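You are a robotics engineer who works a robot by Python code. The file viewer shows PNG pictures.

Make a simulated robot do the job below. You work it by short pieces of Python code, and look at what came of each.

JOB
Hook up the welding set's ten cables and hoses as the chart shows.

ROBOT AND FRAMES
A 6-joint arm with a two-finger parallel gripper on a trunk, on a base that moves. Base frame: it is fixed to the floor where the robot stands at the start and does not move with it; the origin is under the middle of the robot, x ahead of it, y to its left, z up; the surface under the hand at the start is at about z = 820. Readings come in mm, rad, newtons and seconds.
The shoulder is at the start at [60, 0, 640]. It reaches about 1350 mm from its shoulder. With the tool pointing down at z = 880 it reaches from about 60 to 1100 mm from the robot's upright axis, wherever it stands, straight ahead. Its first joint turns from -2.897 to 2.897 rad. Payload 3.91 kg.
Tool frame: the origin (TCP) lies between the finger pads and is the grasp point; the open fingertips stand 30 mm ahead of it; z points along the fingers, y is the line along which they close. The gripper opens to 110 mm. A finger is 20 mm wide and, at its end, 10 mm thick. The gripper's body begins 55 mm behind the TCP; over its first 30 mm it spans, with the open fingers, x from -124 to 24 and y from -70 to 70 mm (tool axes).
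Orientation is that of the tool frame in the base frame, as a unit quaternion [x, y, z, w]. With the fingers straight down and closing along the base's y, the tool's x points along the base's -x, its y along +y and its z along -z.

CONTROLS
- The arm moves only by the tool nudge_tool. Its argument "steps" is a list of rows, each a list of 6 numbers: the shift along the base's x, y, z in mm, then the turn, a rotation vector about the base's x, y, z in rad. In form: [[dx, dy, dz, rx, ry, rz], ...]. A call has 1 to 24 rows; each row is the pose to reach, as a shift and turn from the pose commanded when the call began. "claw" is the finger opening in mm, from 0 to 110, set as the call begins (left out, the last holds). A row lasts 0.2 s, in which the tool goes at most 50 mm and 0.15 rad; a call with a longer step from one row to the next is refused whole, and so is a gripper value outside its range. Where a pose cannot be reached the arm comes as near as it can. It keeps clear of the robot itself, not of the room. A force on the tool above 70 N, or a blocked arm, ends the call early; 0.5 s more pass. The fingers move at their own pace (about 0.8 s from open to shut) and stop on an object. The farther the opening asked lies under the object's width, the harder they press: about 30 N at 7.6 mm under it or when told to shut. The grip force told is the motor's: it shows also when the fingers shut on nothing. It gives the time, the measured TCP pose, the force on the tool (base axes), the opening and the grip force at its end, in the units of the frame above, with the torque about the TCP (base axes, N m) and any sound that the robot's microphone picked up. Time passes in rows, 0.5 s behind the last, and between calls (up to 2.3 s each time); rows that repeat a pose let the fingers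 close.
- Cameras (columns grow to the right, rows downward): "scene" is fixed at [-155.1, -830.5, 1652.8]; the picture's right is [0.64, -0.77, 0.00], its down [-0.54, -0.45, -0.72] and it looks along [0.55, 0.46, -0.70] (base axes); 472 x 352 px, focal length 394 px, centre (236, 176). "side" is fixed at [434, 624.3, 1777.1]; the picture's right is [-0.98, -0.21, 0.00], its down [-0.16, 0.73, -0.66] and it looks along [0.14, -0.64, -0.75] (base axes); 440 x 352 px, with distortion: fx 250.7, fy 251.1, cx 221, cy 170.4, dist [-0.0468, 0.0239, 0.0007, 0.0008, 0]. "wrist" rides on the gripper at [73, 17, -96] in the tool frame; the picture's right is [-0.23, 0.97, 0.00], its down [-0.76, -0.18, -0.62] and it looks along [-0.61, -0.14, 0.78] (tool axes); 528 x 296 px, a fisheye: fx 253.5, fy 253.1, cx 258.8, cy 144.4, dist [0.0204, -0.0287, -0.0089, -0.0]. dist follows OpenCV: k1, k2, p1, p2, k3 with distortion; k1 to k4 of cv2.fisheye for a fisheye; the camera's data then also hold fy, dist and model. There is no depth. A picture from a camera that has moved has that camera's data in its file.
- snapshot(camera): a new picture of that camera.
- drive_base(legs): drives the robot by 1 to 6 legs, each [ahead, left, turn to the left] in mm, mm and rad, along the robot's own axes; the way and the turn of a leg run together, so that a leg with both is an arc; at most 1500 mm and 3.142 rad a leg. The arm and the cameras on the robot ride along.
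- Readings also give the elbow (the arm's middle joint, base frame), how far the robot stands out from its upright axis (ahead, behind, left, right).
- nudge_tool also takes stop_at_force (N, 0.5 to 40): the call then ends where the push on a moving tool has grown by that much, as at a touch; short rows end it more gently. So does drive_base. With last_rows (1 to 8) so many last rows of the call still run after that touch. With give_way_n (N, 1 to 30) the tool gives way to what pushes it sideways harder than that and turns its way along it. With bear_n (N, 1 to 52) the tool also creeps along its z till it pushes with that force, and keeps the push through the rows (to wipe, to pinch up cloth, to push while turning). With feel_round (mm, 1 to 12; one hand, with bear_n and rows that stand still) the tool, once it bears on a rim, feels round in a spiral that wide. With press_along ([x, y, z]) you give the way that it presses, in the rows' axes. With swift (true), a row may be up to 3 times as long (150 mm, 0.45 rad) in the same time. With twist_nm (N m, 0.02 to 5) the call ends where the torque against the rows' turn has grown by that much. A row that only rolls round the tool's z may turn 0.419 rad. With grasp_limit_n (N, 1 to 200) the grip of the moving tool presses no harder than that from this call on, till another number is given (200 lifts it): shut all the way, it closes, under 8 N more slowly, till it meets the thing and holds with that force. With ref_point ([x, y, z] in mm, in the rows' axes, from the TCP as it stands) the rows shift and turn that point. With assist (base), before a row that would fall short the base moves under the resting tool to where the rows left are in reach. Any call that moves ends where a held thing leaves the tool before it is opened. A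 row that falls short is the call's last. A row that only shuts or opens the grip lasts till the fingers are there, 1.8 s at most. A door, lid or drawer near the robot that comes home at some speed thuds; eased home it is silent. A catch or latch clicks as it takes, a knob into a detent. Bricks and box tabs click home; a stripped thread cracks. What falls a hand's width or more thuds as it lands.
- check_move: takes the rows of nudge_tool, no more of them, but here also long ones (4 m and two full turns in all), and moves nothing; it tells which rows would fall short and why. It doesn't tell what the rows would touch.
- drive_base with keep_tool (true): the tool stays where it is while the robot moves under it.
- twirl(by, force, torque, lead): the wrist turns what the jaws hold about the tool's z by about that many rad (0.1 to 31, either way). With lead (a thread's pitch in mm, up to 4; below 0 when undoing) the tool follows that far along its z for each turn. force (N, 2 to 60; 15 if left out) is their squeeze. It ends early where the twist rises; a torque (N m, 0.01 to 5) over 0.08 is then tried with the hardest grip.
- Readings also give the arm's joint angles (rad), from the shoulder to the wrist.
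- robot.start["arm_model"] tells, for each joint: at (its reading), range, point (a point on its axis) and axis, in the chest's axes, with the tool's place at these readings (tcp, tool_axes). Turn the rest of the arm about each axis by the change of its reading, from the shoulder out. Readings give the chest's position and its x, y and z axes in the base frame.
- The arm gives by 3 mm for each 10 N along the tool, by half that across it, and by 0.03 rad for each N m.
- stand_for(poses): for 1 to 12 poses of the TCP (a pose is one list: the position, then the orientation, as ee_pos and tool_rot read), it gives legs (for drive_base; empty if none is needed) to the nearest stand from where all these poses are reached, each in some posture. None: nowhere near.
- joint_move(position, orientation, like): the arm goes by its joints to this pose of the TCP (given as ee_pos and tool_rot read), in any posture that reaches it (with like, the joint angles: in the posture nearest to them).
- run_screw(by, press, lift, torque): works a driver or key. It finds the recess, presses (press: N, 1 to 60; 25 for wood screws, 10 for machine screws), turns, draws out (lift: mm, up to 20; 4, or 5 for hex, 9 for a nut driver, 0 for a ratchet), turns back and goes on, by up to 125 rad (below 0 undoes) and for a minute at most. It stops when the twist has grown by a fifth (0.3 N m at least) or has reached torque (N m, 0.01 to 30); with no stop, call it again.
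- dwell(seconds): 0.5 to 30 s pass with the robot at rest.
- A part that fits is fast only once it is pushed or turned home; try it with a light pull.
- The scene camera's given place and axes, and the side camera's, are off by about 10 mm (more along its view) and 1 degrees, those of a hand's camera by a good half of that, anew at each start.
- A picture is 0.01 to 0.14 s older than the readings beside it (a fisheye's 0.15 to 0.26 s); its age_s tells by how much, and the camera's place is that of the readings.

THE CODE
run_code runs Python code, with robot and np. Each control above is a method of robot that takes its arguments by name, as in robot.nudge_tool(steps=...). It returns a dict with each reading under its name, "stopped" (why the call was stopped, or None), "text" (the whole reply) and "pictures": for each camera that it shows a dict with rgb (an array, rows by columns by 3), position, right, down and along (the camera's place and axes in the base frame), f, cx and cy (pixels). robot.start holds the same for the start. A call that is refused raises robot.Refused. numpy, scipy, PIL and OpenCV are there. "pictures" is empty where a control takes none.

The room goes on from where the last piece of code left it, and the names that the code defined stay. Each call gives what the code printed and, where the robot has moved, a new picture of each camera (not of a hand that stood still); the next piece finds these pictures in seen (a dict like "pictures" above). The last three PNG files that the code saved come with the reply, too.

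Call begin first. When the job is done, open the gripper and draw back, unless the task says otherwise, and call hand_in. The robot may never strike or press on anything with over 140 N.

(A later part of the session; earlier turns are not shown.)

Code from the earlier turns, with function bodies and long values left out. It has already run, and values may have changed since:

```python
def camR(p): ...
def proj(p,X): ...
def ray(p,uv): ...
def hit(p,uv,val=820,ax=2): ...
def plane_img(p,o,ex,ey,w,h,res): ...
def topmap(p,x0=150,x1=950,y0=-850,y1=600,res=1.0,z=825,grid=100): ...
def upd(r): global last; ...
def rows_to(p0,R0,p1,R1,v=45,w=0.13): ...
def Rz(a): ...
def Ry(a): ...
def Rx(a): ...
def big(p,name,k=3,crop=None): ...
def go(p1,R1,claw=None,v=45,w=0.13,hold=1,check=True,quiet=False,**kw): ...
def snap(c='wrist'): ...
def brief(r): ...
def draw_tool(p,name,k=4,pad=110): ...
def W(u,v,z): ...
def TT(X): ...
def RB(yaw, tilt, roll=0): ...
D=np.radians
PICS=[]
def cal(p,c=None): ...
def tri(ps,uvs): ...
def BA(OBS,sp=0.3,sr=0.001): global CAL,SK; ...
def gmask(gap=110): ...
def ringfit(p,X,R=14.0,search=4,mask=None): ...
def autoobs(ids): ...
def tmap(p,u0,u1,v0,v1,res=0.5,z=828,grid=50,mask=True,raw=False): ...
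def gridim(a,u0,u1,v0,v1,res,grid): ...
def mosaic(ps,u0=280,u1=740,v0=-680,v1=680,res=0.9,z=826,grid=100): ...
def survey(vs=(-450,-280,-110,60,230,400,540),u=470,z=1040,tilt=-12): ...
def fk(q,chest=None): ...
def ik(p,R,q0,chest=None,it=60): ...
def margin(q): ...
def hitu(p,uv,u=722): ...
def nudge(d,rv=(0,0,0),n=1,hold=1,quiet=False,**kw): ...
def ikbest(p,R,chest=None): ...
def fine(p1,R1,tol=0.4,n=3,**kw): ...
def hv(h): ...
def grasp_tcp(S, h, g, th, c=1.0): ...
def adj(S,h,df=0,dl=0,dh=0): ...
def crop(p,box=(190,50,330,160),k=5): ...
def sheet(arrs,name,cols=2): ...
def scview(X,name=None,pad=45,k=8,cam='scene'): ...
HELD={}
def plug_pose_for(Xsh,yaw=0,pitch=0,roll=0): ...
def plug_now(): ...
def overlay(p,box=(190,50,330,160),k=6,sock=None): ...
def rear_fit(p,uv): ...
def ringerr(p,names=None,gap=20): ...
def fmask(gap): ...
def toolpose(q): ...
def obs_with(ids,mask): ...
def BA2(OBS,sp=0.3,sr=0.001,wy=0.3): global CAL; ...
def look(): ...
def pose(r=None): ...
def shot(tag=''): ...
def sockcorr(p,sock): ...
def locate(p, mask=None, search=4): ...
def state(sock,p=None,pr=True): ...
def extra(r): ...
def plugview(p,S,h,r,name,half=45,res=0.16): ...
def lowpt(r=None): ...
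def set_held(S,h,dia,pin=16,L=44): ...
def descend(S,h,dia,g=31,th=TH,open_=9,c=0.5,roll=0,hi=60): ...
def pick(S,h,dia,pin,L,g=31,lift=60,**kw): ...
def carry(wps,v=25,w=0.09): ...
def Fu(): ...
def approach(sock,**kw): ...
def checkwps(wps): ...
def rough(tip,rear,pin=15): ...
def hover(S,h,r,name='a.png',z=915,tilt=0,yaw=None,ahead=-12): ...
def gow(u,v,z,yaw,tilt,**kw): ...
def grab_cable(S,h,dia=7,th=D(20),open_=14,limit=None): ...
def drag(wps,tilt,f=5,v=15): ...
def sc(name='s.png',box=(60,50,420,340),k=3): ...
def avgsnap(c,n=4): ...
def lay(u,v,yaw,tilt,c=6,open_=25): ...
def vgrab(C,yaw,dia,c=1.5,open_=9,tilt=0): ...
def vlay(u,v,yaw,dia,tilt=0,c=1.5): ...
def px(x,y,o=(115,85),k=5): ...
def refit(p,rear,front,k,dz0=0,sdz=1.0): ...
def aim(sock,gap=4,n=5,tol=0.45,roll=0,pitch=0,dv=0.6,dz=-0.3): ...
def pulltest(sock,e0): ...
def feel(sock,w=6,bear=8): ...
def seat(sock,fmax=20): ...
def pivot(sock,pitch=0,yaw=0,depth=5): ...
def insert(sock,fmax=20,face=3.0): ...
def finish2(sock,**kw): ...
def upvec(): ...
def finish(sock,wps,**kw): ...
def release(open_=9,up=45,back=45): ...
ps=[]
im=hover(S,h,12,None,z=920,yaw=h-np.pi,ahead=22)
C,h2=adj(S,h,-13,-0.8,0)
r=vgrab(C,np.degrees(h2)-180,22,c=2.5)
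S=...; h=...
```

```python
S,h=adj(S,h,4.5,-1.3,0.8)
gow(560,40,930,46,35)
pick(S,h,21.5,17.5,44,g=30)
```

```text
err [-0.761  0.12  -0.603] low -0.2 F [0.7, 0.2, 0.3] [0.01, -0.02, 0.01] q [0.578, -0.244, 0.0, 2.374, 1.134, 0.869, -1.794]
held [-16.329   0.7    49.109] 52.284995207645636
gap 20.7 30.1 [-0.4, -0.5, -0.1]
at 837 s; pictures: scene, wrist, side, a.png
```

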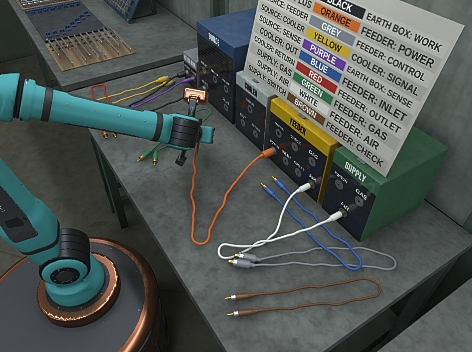

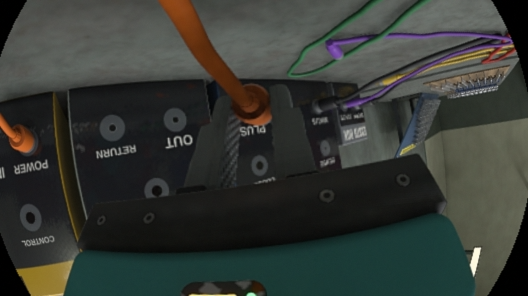

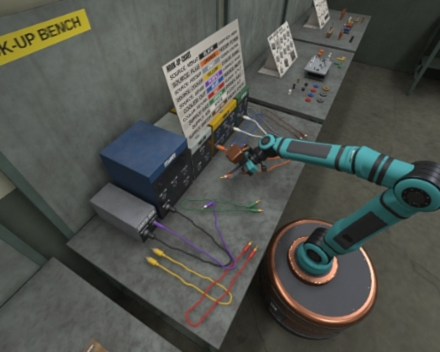

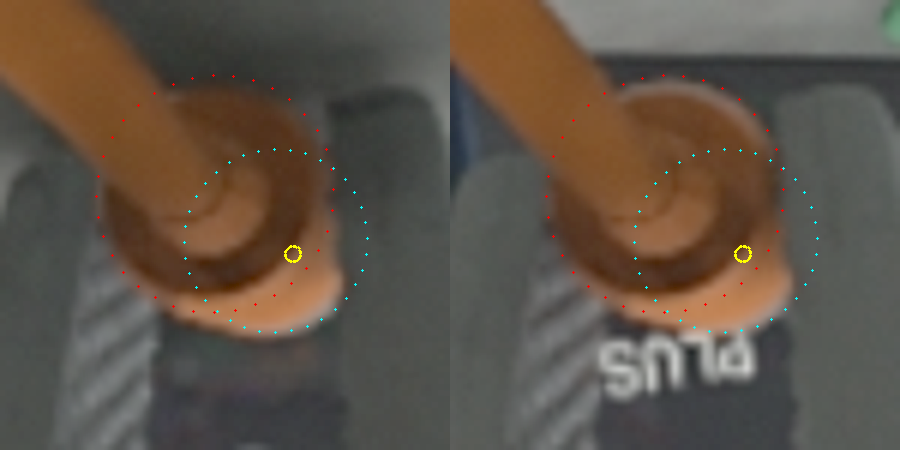

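```python
HELD['sh']=HELD['sh']+upvec()*0.3
finish('PLUS',[(620,120,905,20),(660,158,890,0)])
```

```text
tip du -3.7 dv 0.92 dz -0.17 | gap 21.2 | yaw -0.4 pitch -0.2 | n 3 | F [ 0.  -0.5 -0.7] M [-0.02 -0.02  0.04] grip 20.7 
  tip du 4.4 dv 0.53 dz 0.58 | gap 13.1 | yaw -0.5 pitch -0.1 | n 3 | F [-0.6 -1.3  1.2] M [-0.04 -0.14 -0.02] grip 20.7 
  tip du 8.7 dv 0.57 dz 0.58 | gap 8.8 | yaw -0.6 pitch -0.2 | n 3 | F [-3.3 -1.9  0.4] M [-0.04 -0.01 -0.12] grip 20.7 
  tip du 12.1 dv 0.52 dz 0.58 | gap 5.4 | yaw -0.6 pitch -0.3 | n 3 | F [-6.9 -3.1  0.5] M [-0.01  0.05 -0.15] grip 20.7 
  tip du 14.0 dv 0.59 dz 0.57 | gap 3.5 | yaw -0.6 pitch -0.4 | n 3 | F [-12.4  -2.3   0.8] M [-0.04  0.13 -0.1 ] grip 20.7 
  tip du 16.4 dv 0.48 dz 0.52 | gap 1.1 | yaw -0.7 pitch -0.5 | n 3 | F [-9.9 -3.1  0.9] M [-0.06  0.03 -0.14] grip 20.7 
  tip du 17.6 dv 0.54 dz 0.51 | gap -0.1 | yaw -0.7 pitch -0.4 | n 3 | F [-10.   -3.2   1.4] M [-0.05  0.05 -0.11] grip 20.7 heard: snap
  tip du 18.0 dv 0.49 dz 0.49 | gap -0.5 | yaw -0.6 pitch -0.4 | n 3 | F [-12.2  -3.5   1.4] M [-0.1   0.02 -0.09] grip 20.7 
  tip du 18.1 dv 0.55 dz 0.49 | gap -0.6 | yaw -0.6 pitch -0.4 | n 3 | F [-16.1  -3.    2.4] M [-0.05  0.05 -0.1 ] grip 20.7 
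  tip du 18.0 dv 0.54 dz 0.48 | gap -0.5 | yaw -0.5 pitch -0.1 | n 3 | F [ 3.7 -1.3  0.9] M [ 0.02 -0.16 -0.08] grip 20.7 
SEATED PLUS pull 3.7 moved -0.1
released after push -4.1  [-0.3, 0.3, 0.5]
at 866 s; pictures: scene, wrist, side, b.png
```

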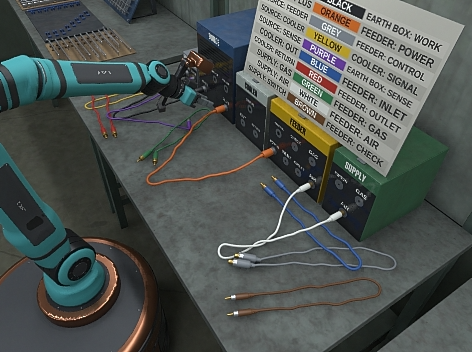

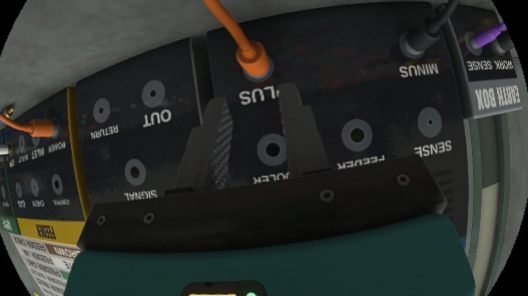

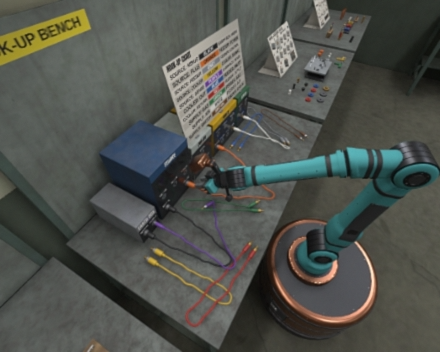

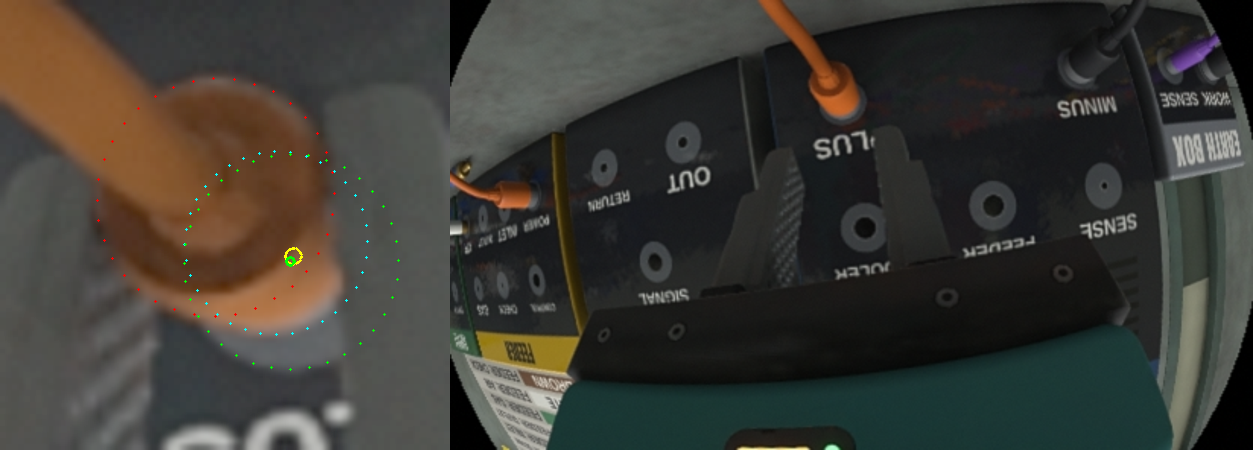

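```python
gow(560,150,1040,0,20,claw=110)
SV=survey(vs=(380,200,30,-140,-300,-460),u=490,z=1060,tilt=-7)
mosaic(SV).save('m.png')
```

```text
at 880 s; pictures: scene, wrist, side, m.png
```

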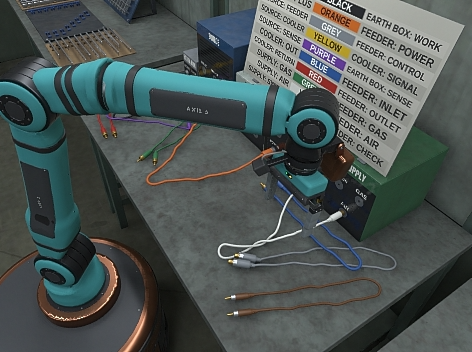

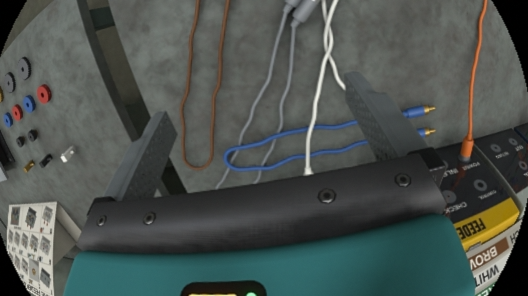

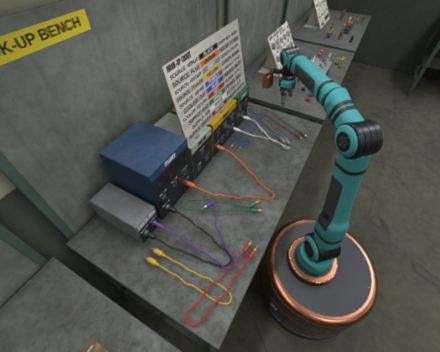

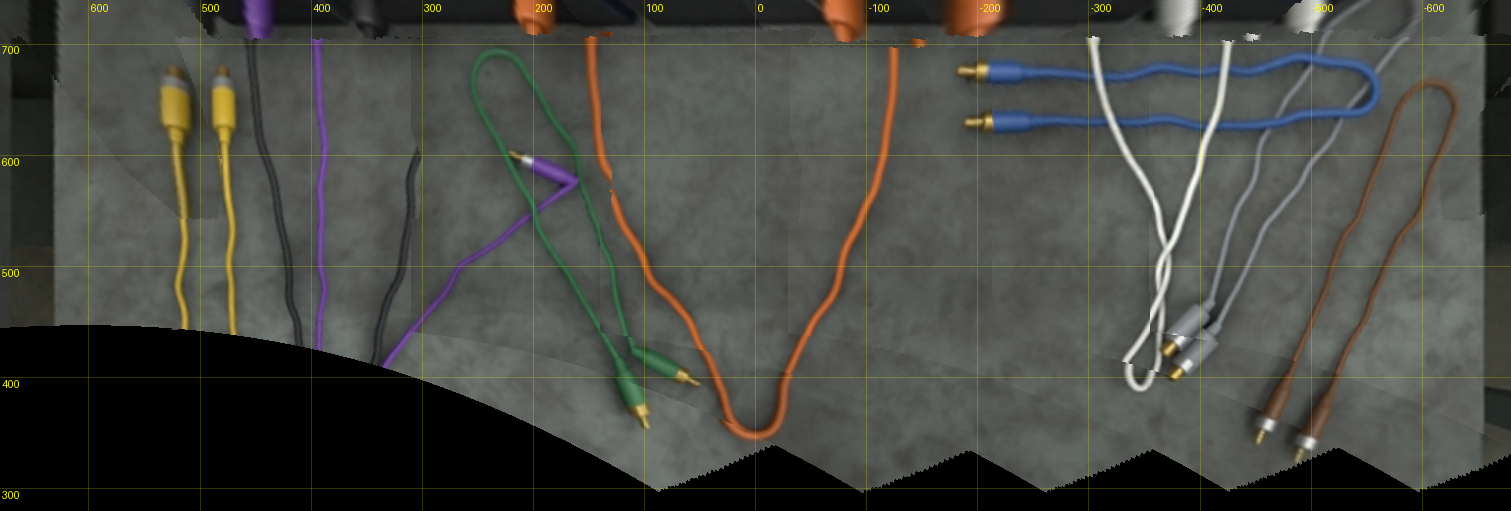

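```python
S=(630,-203);h=D(90)
gow(530,-250,1020,50,0)
go(W(620,-215,930),RB(h,0),claw=90,quiet=True); p=shot('hv')
plugview(p,(650,-203),h,9,'a.png',half=45);
```

```text
at 885 s; pictures: scene, wrist, side, a.png
```

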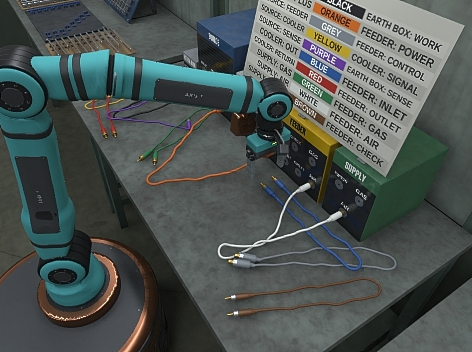

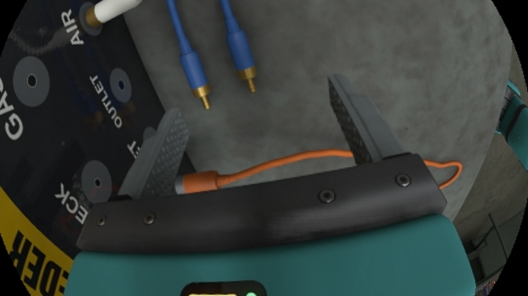

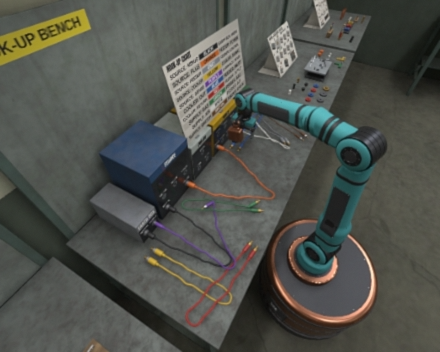

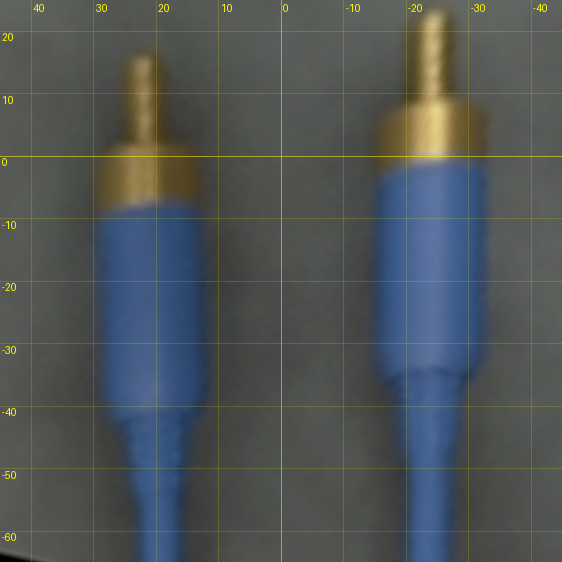

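```python
r=vgrab((629.3,-221),91,17,c=1.5)
if r['finger_gap']>12:
    ok=drag([(625,-218,885,91),(565,-170,885,75)],0,f=4,v=25)
    if ok:
        vlay(565,-170,72,17,c=1.5)
        S,h=adj((565,-170),D(72),19,0)
        hover(S,h,8.5,'a.png',z=920)
```

```text
low 1.7
gap 15.6 30.3 [-0.4, 0.6, 2.2]
(625, -218, 885) [ 0.238 -0.764 -0.6  ] 15.6 
(565, -170, 885) [-0.352 -0.214 -0.6  ] 15.7 
t 899.5 pos [488.3, -330.0, 853.6] F [0.1, 0.4, 0.8] M [-0.03, 0.03, 0.02] gap 15.7 29.5 stop stopped in row 8: the force on the tool changed by as much as was asked; the commanded pose now lies on the row's line, as far along as the tool got q [ 0.66 -0.05  0.    2.03 -0.    1.16 -1.62]
   >> stopped in row 8: the force on the tool changed by as much as was asked; the commanded pose now lies on the row's line, as far along as the tool got
low 2.2
at 904 s; pictures: scene, wrist, side, a.png
```

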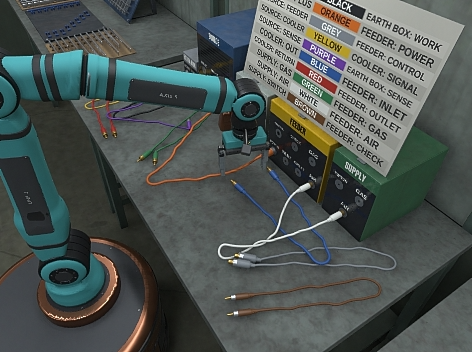

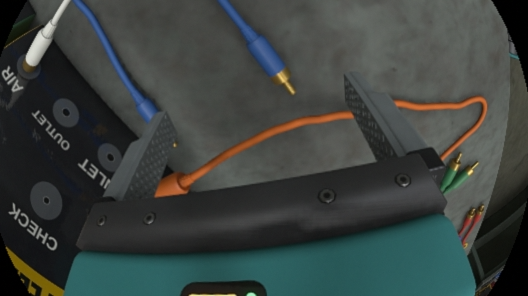

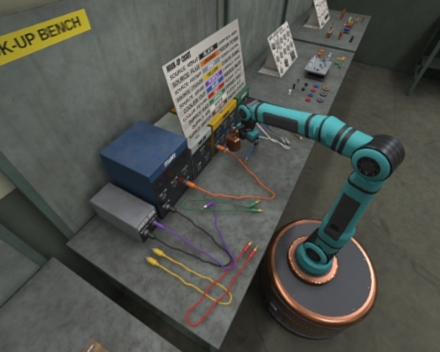

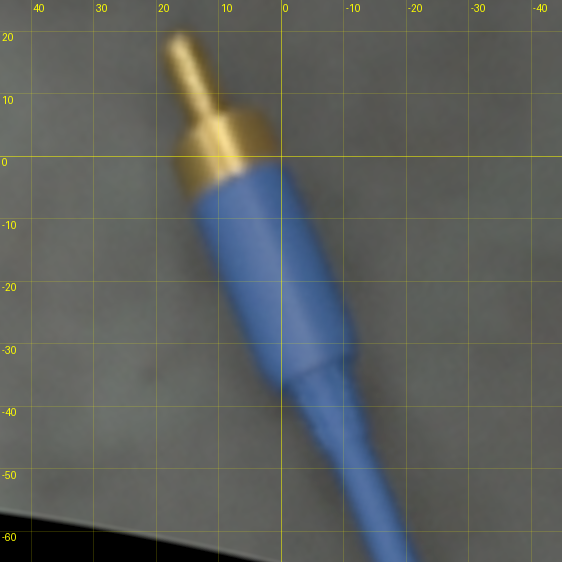

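```python
S,h=adj(S,h,4.5,10.3,21.5)
plugview(p:=PICS[-1],S,h,8.5,'b.png',res=0.25)
gow(550,-190,940,90,35)
pick(S,h,17.2,15.5,43,g=30)
```

```text
err [ 2.032 -1.631 -0.326] low 0.2 F [0.2, 0.4, 0.7] [0.02, 0.04, 0.0] q [0.922, 0.164, 0.0, 1.946, 0.665, 1.684, -2.409]
held [-11.915   0.7    48.935] 52.34506480865003
gap 15.7 29.9 [-0.8, 0.5, -0.8]
at 917 s; pictures: scene, wrist, side, b.png, a.png
```

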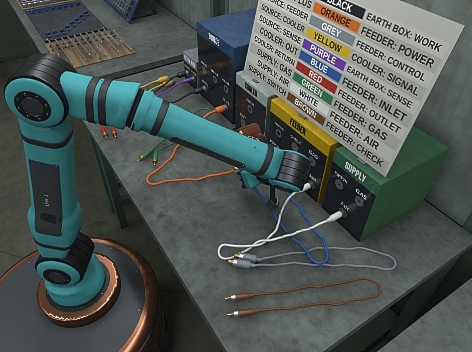

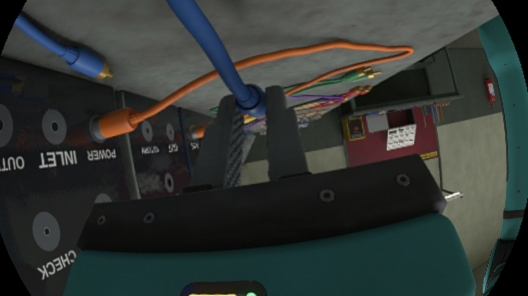

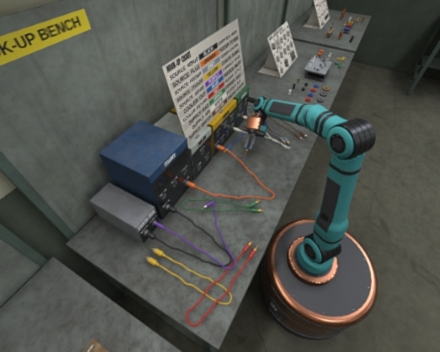

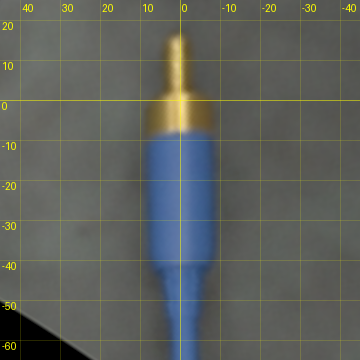

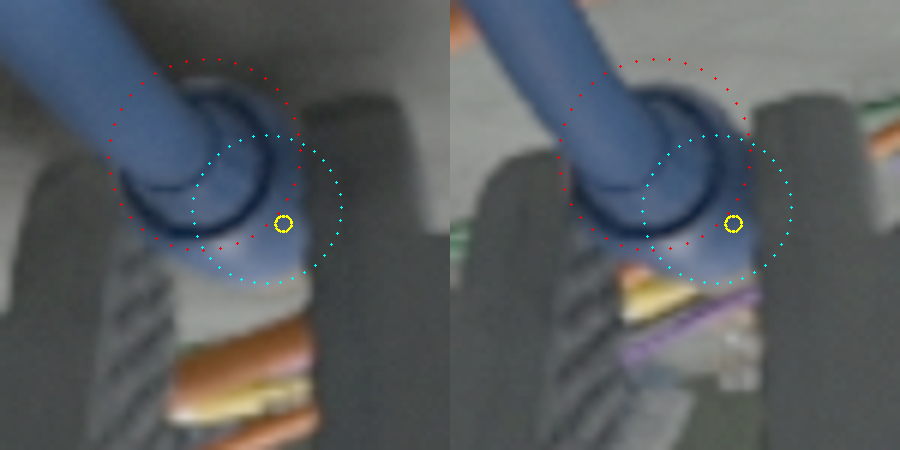

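```python
HELD['sh']=HELD['sh']+upvec()*0.7
finish('C_OUT',[(560,-80,930,65),(590,30,930,25),(660,50,890,0)])
```

```text
tip du -2.8 dv 0.64 dz -0.16 | gap 18.3 | yaw -0.4 pitch -0.1 | n 5 | F [-0.1 -0.6 -0.4] M [-0.01  0.02  0.03] grip 15.7 
  tip du 4.2 dv 0.44 dz -0.11 | gap 11.3 | yaw -0.4 pitch -0.5 | n 4 | F [-3.  -2.3 -2.4] M [-0.04  0.17 -0.13] grip 15.7 
  tip du 7.4 dv 0.43 dz -0.17 | gap 8.1 | yaw -0.2 pitch -0.3 | n 5 | F [-3.3 -0.6 -1. ] M [-0.04  0.08 -0.01] grip 15.7 
  tip du 9.9 dv 0.48 dz -0.23 | gap 5.6 | yaw -0.3 pitch -0.5 | n 5 | F [-7.9 -1.9  0. ] M [-0.03  0.15 -0.11] grip 15.7 
  tip du 12.6 dv 0.49 dz -0.25 | gap 2.9 | yaw -0.4 pitch -0.6 | n 5 | F [-11.4  -2.4  -0.1] M [-0.07  0.15 -0.11] grip 15.7 
  tip du 15.5 dv 0.50 dz -0.27 | gap 0.0 | yaw -0.3 pitch -0.5 | n 5 | F [-9.9 -1.7  0.3] M [-0.03  0.15 -0.09] grip 15.7 heard: snap
  tip du 15.5 dv 0.51 dz -0.31 | gap 0.0 | yaw -0.3 pitch -0.7 | n 5 | F [-12.1  -2.5  -1.8] M [-0.05  0.19 -0.09] grip 15.7 
  tip du 15.4 dv 0.58 dz -0.36 | gap 0.1 | yaw -0.4 pitch -0.9 | n 5 | F [-16.9  -3.3  -2. ] M [-0.07  0.3  -0.08] grip 15.7 
  tip du 15.4 dv 0.59 dz -0.26 | gap 0.1 | yaw -0.2 pitch -0.2 | n 5 | F [ 6.  -1.4 -2.3] M [-0.06 -0.02 -0.07] grip 15.6 
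SEATED C_OUT pull 6.0 moved -0.03
released after push -6.9  [-0.4, -0.6, 0.4]
at 946 s; pictures: scene, wrist, side, b.png
```

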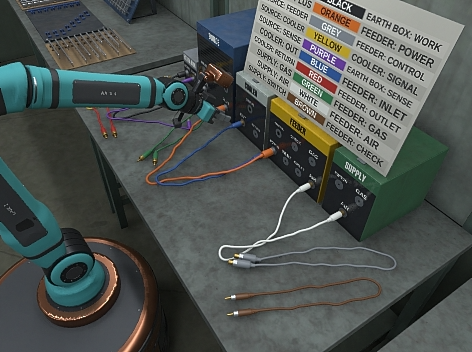

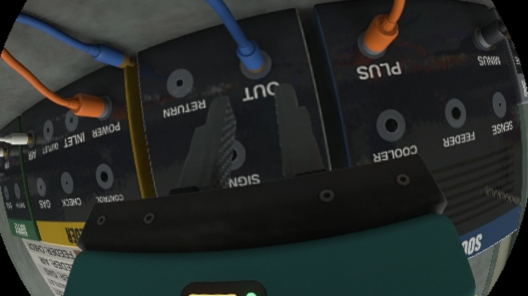

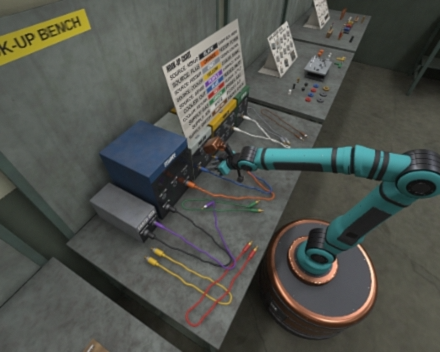

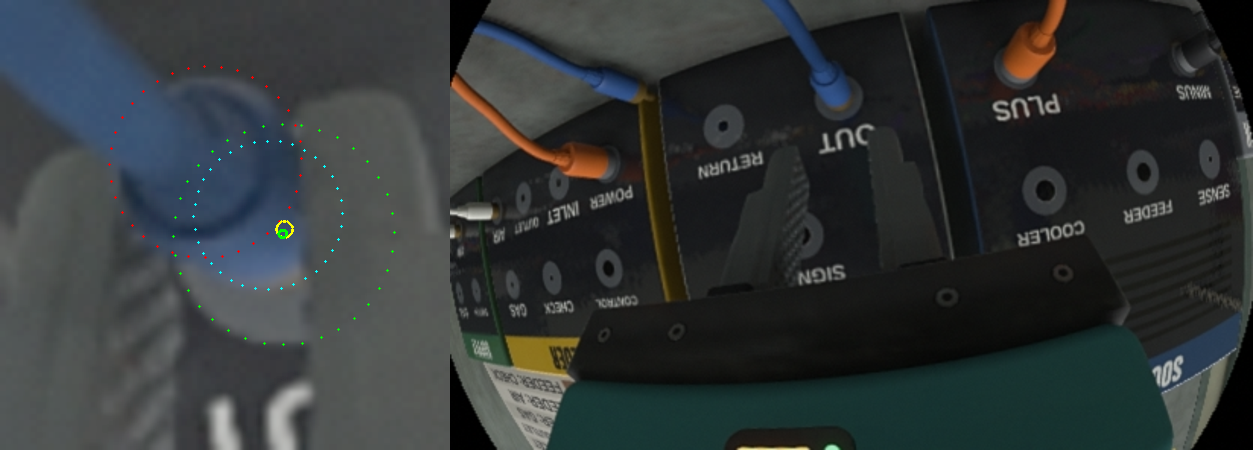

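```python
gow(560,20,1020,0,20,claw=110)
ps=[]
for u,v,t in [(600,-70,18),(460,-40,-3)]:
    gow(u,v,970,0,t); ps.append(shot('x'))
mosaic(ps,320,740,-230,170,0.45,grid=50).save('m.png')
```

```text
at 952 s; pictures: scene, wrist, side, m.png
```

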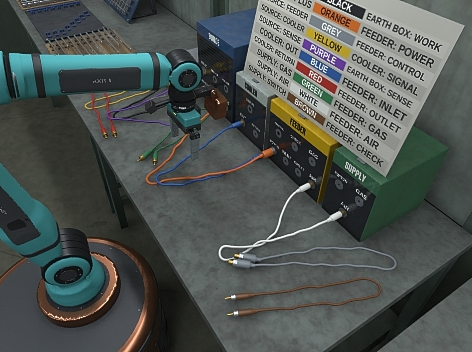

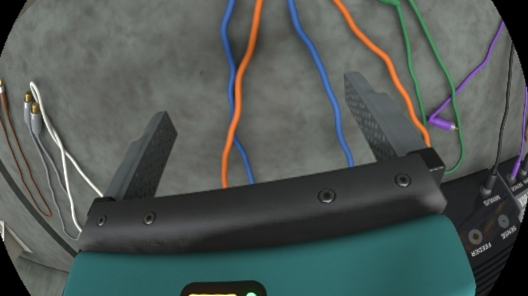

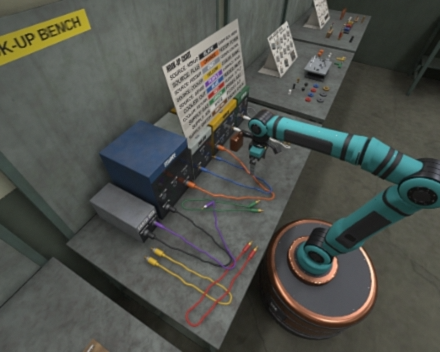

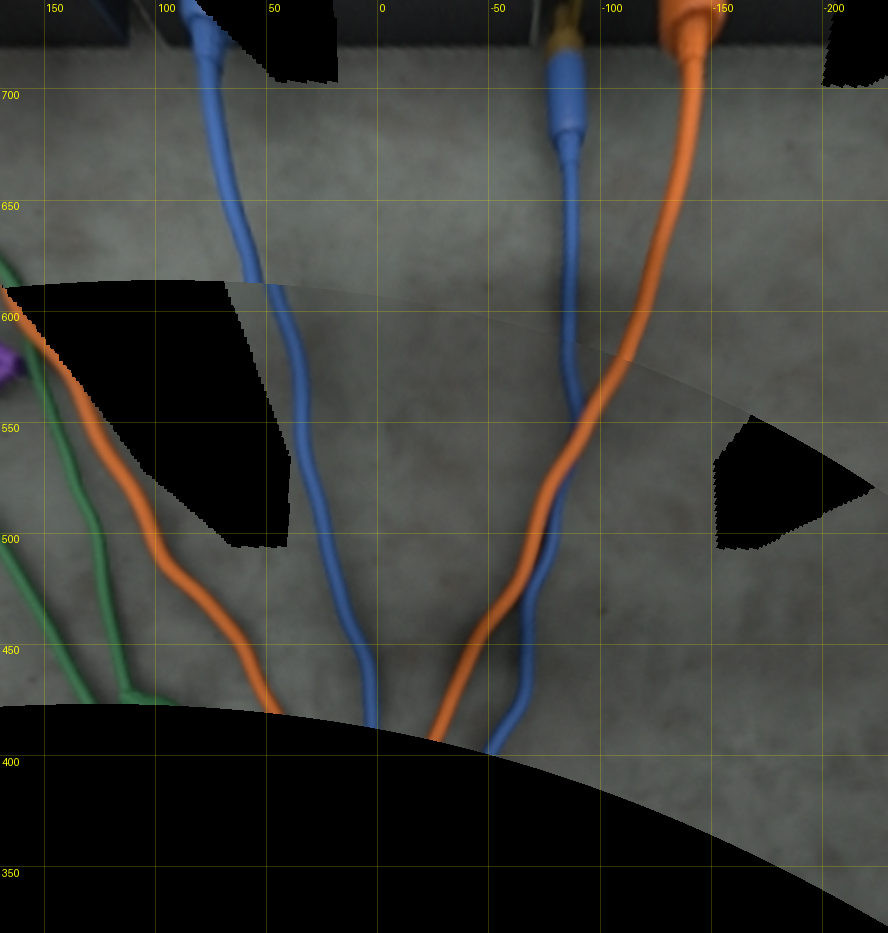

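```python
gow(440,-70,920,0,0); p=shot('x'); tmap(p,380,500,-130,0,0.3,823,20).save('a.png')
```

```text
at 953 s; pictures: scene, wrist, side, a.png
```

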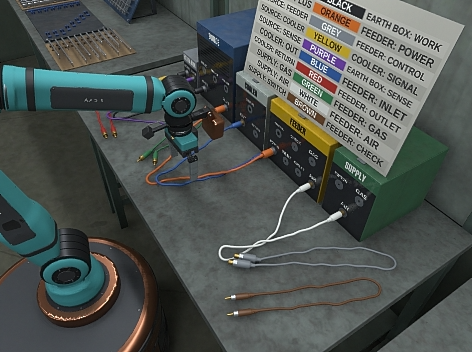

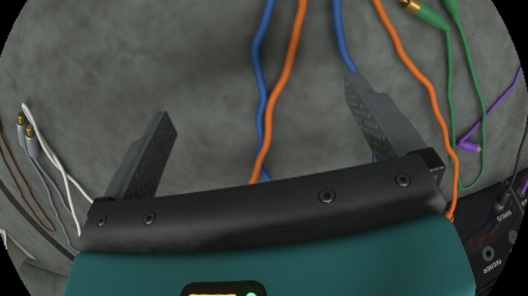

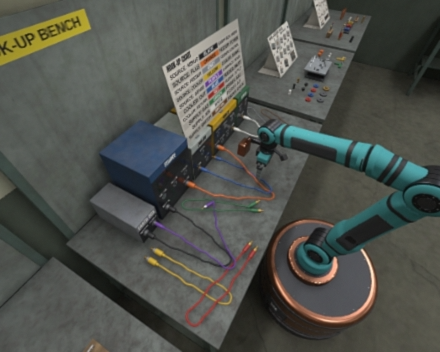

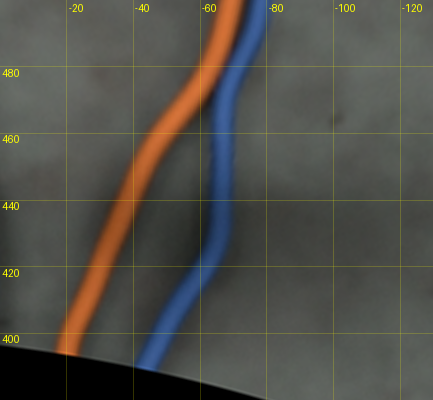

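```python
r=grab_cable((440,-66),D(0),dia=7,th=D(0),open_=9)
if r['finger_gap']>3:
    drag([(435,-68,870,0),(370,-90,872,-5),(350,-150,875,-15),(360,-190,870,-15)],0,f=3.5)
sc(box=(135,110,315,250),k=4)
```

```text
t 959.1 pos [407.7, -198.1, 856.9] F [1.0, -0.2, 0.9] M [-0.01, -0.03, -0.01] gap 15.7 0.1 stop stopped in row 3: the force on the tool changed by as much as was asked; the commanded pose now lies on the row's line, as far along as the tool got q [ 0.52 -0.3   0.    2.24  0.    1.19 -0.22]
   >> stopped in row 3: the force on the tool changed by as much as was asked; the commanded pose now lies on the row's line, as far along as the tool got
err [-0.366 -0.882  4.709] low 5.0 F [1.0, -0.2, 0.9] [-0.01, -0.03, -0.01] q [0.518, -0.297, 0.0, 2.243, 0.002, 1.194, -0.223]
gap 5.9 29.8
(435, -68, 870) [ 0.501 -0.263  0.   ] 5.9 
(370, -90, 872) [ 2.374  0.111 -1.3  ] 5.9 
(350, -150, 875) [1.343 0.732 0.5  ] 5.9 
t 971.5 pos [286.1, -286.5, 869.9] F [5.0, 2.6, 0.4] M [0.01, -0.17, -0.13] gap 6.0 30.0 stop stopped in row 3: the force on the tool changed by as much as was asked; the commanded pose now lies on the row's line, as far along as the tool got q [ 0.91 -0.37  0.    2.26  0.01  1.24 -0.34]
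   >> stopped in row 3: the force on the tool changed by as much as was asked; the commanded pose now lies on the row's line, as far along as the tool got
(360, -190, 870) [4.001 3.969 0.4  ] 6.0 stopped in row 3: the force on the tool changed by as much as was asked; the commanded pose now lies on the ro
at 971 s; pictures: scene, wrist, side, s.png
```

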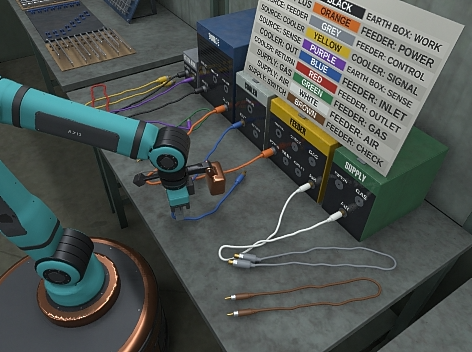

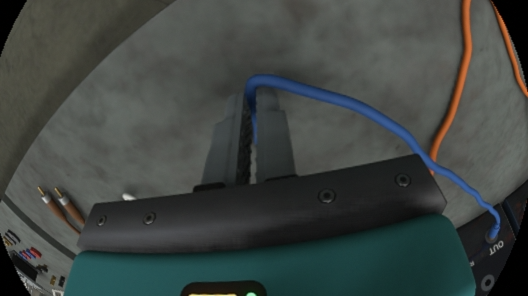

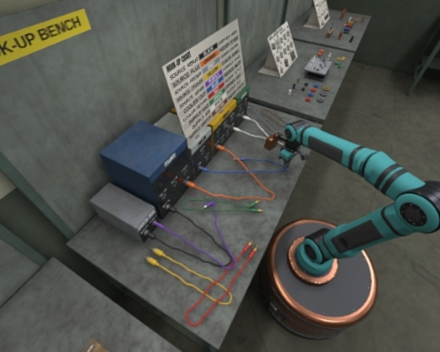

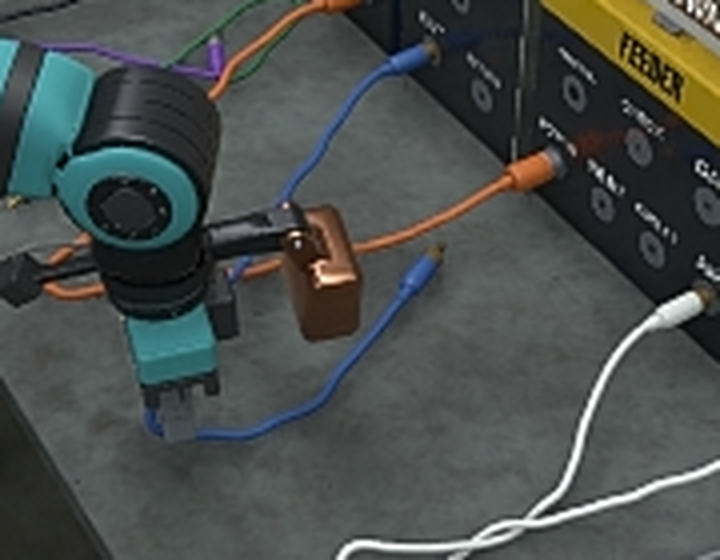

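```python
gow(368,-165,865,-15,0); lay(372,-160,-15,0,c=4,open_=22)
gow(500,-200,960,20,10,claw=110)
p=snap('scene'); big(p,'s.png',6,(200,140,290,210))
S,h=rough(px(441,245,(135,110),4),px(410,288,(135,110),4))
hover(S,h,8.5,'a.png',z=925,tilt=15,ahead=-30);
```

```text
t 973.8 pos [309.0, -264.4, 858.0] F [0.4, 0.8, 0.9] M [-0.01, -0.04, -0.03] gap 5.8 29.7 stop stopped in row 3: the force on the tool changed by as much as was asked; the commanded pose now lies on the row's line, as far along as the tool got q [ 0.81 -0.36  0.    2.29 -0.    1.22 -0.25]
   >> stopped in row 3: the force on the tool changed by as much as was asked; the commanded pose now lies on the row's line, as far along as the tool got
[ 606. -126.] 31
at 981 s; pictures: scene, wrist, side, s.png, a.png
```

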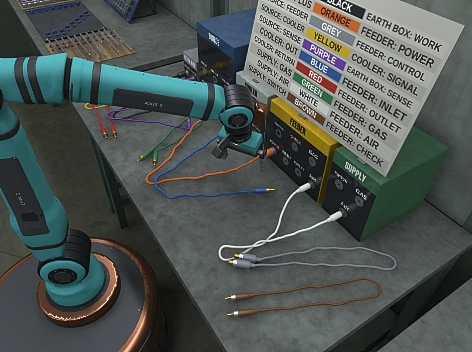

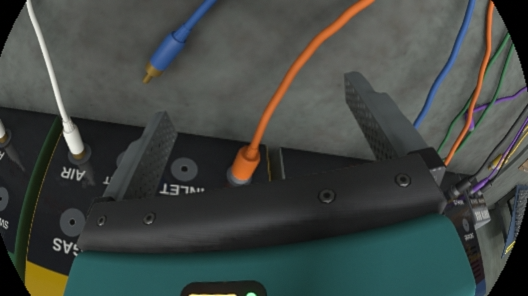

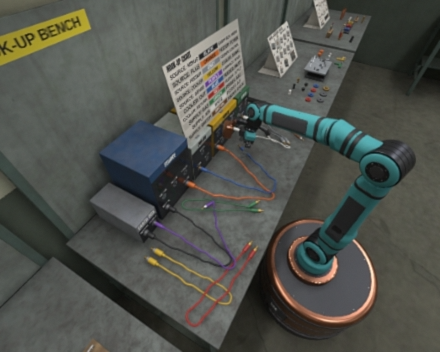

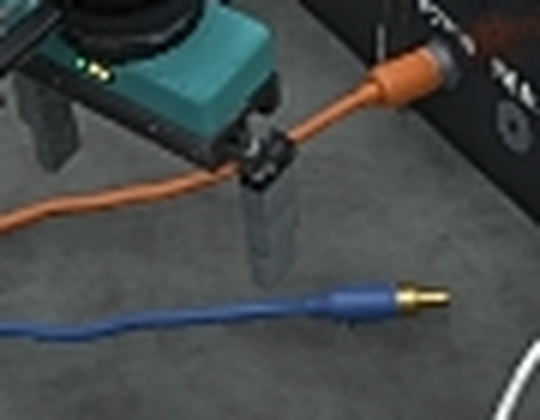

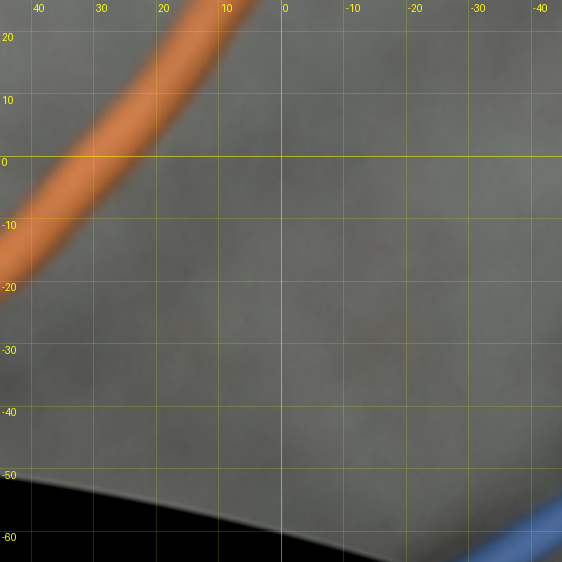

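```python
S,h=rough(px(449,297,(200,140),6),px(330,303,(200,140),6))
hover(S,h,8.5,'a.png',z=925,tilt=15,ahead=-30);
```

```text
[ 635. -223.] -28
at 984 s; pictures: scene, wrist, side, a.png
```

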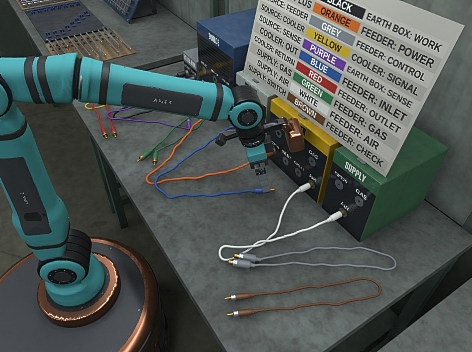

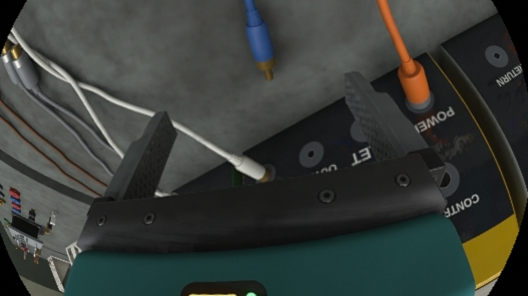

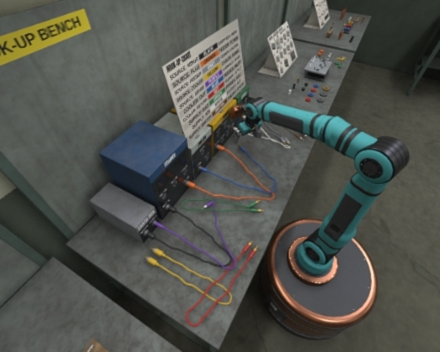

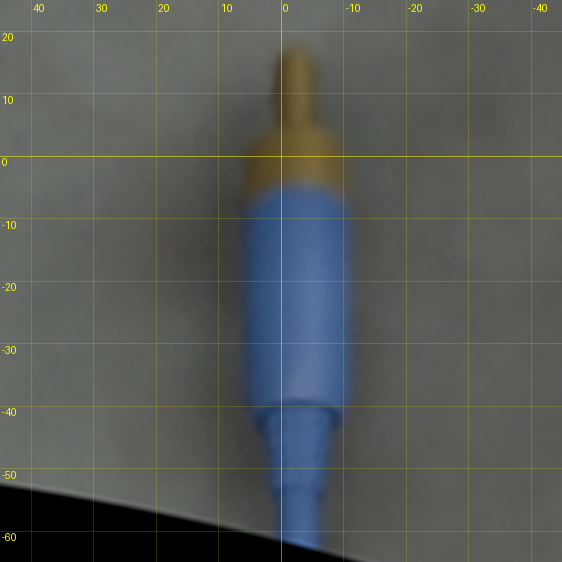

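```python
S,h=adj(S,h,1.0,-2.5,0)
pick(S,h,17.4,15.5,43,g=30)
```

```text
err [-0.234  1.246 -0.701] low -0.1 F [-0.3, 0.1, -0.1] [0.0, -0.03, -0.04] q [0.66, -0.195, 0.0, 2.337, -0.866, 0.134, 0.942]
held [-13.94    0.7    49.592] 52.3976977116349
gap 15.3 29.7 [-0.9, 0.7, -0.7]
at 995 s; pictures: scene, wrist, side, a.png
```

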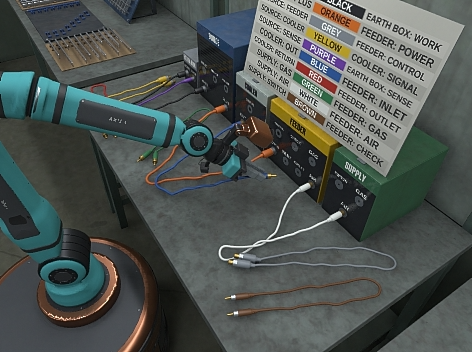

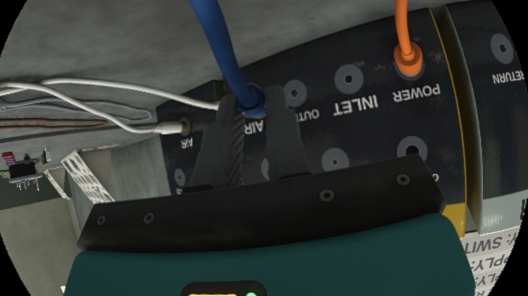

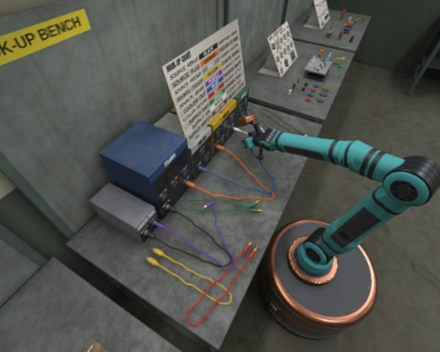

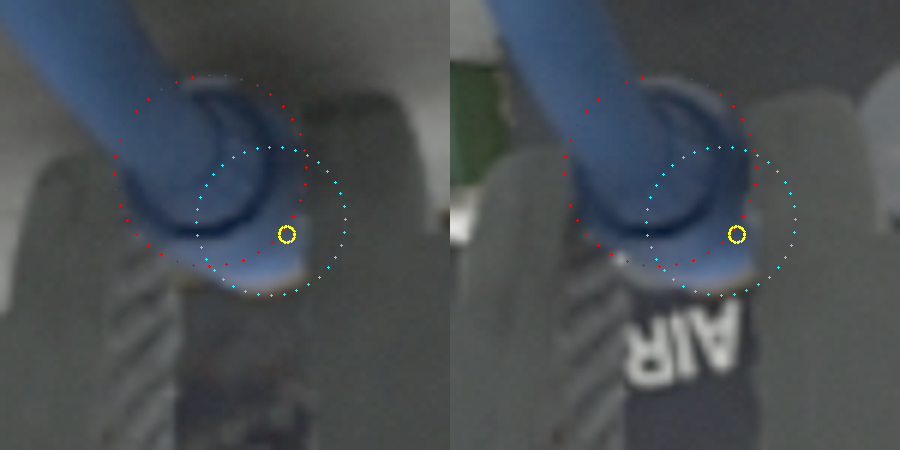

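```python
refit(PICS[-1],(201,163),[(265,295),(298,287)],6)
finish('F_INLET',[(625,-215,940,-25),(630,-185,940,0),(660,-182,890,0)])
```

```text
shoulder up -0.19 pitch 0.3 y -0.27 res [ 0.3 -0.1  0.2 -0.2 -0.2 -0.7]
  tip du -4.0 dv 0.47 dz -0.89 | gap 19.5 | yaw -0.4 pitch -0.1 | n 6 | F [-0.1 -0.2 -0.6] M [-0.03  0.03 -0.01] grip 15.2 
  tip du 5.0 dv 0.79 dz 0.23 | gap 10.5 | yaw -0.5 pitch 0.2 | n 6 | F [-2.5 -0.6  2.6] M [ 0.01 -0.14 -0.09] grip 15.2 
  tip du 8.8 dv 0.70 dz 0.25 | gap 6.7 | yaw -0.3 pitch 0.2 | n 6 | F [-3.5  0.5  3.1] M [ 0.04 -0.12  0.03] grip 15.2 
  tip du 11.2 dv 0.63 dz 0.22 | gap 4.3 | yaw -0.3 pitch 0.0 | n 6 | F [-7.3  0.3  3.9] M [-0.03 -0.1  -0.02] grip 15.2 
  tip du 14.5 dv 0.56 dz 0.20 | gap 1.0 | yaw -0.5 pitch -0.1 | n 5 | F [-11.   -2.    2.8] M [-0.02  0.02 -0.11] grip 15.2 
  tip du 15.7 dv 0.58 dz 0.13 | gap -0.2 | yaw -0.2 pitch -0.0 | n 5 | F [-9.8 -1.2  4.8] M [-0.08 -0.08 -0.1 ] grip 15.2 heard: snap
  tip du 16.6 dv 0.47 dz 0.11 | gap -1.1 | yaw -0.1 pitch 0.1 | n 5 | F [-10.2  -1.3   4.3] M [-0.01 -0.06 -0.09] grip 15.2 
  tip du 16.9 dv 0.49 dz 0.02 | gap -1.4 | yaw -0.0 pitch -0.2 | n 5 | F [-15.3  -0.7   3.7] M [-0.04  0.04  0.03] grip 15.2 
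  tip du 16.8 dv 0.56 dz 0.05 | gap -1.3 | yaw -0.2 pitch 0.6 | n 5 | F [ 6.3 -1.9  4.5] M [-0.02 -0.37 -0.06] grip 15.2 
SEATED F_INLET pull 6.3 moved -0.03
released after push -7.3  [0.1, 0.7, 1.0]
at 1024 s; pictures: scene, wrist, side, b.png
```

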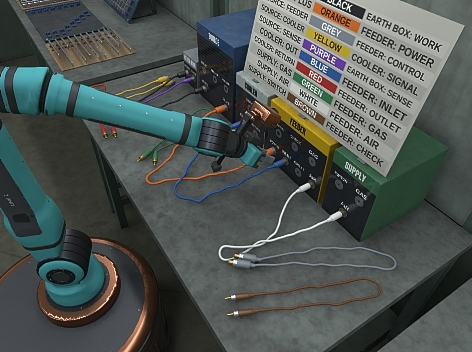

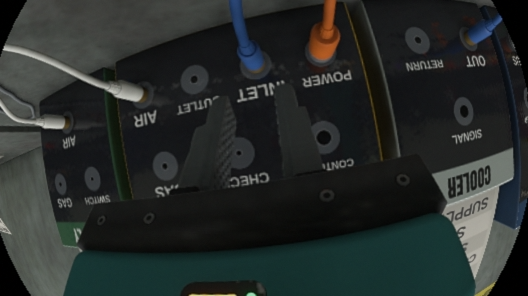

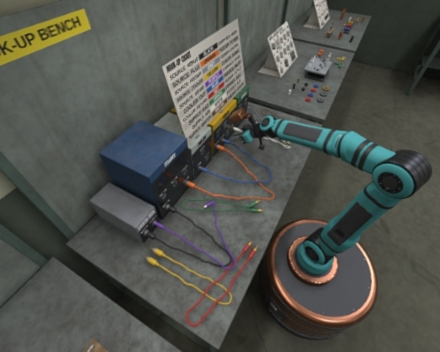

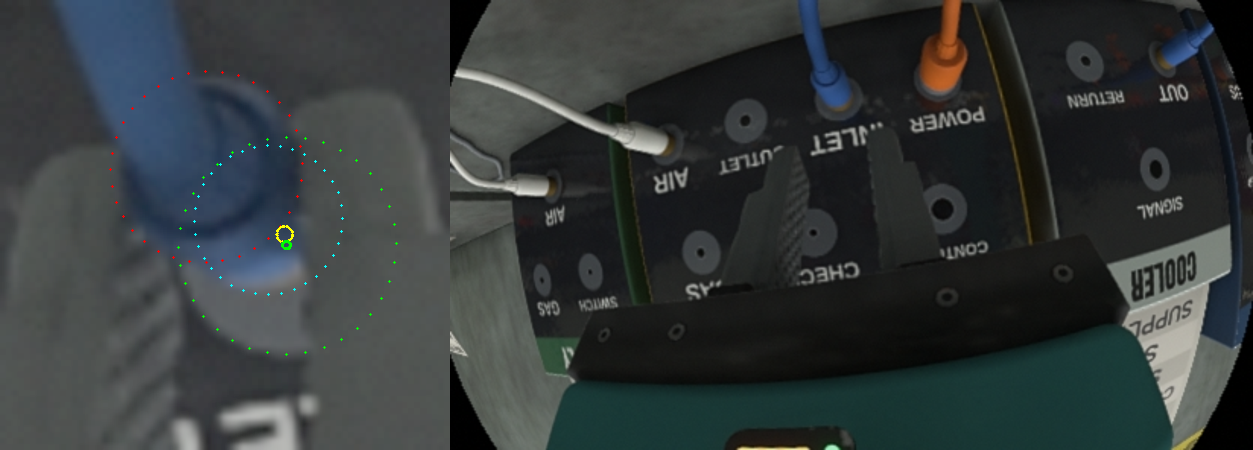

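```python
gow(540,-150,1040,0,20,claw=110)
gow(430,200,1040,-60,0)
gow(380,470,1020,-98,0); pa=shot('x')
S=(356,266);h=D(-98)
im=hover(S,h,8.5,None,z=920); pb=PICS[-1]
sheet([im,tmap(pa,280,560,380,660,0.5,825,50)],'a.png')
```

```text
at 1035 s; pictures: scene, wrist, side, a.png
```

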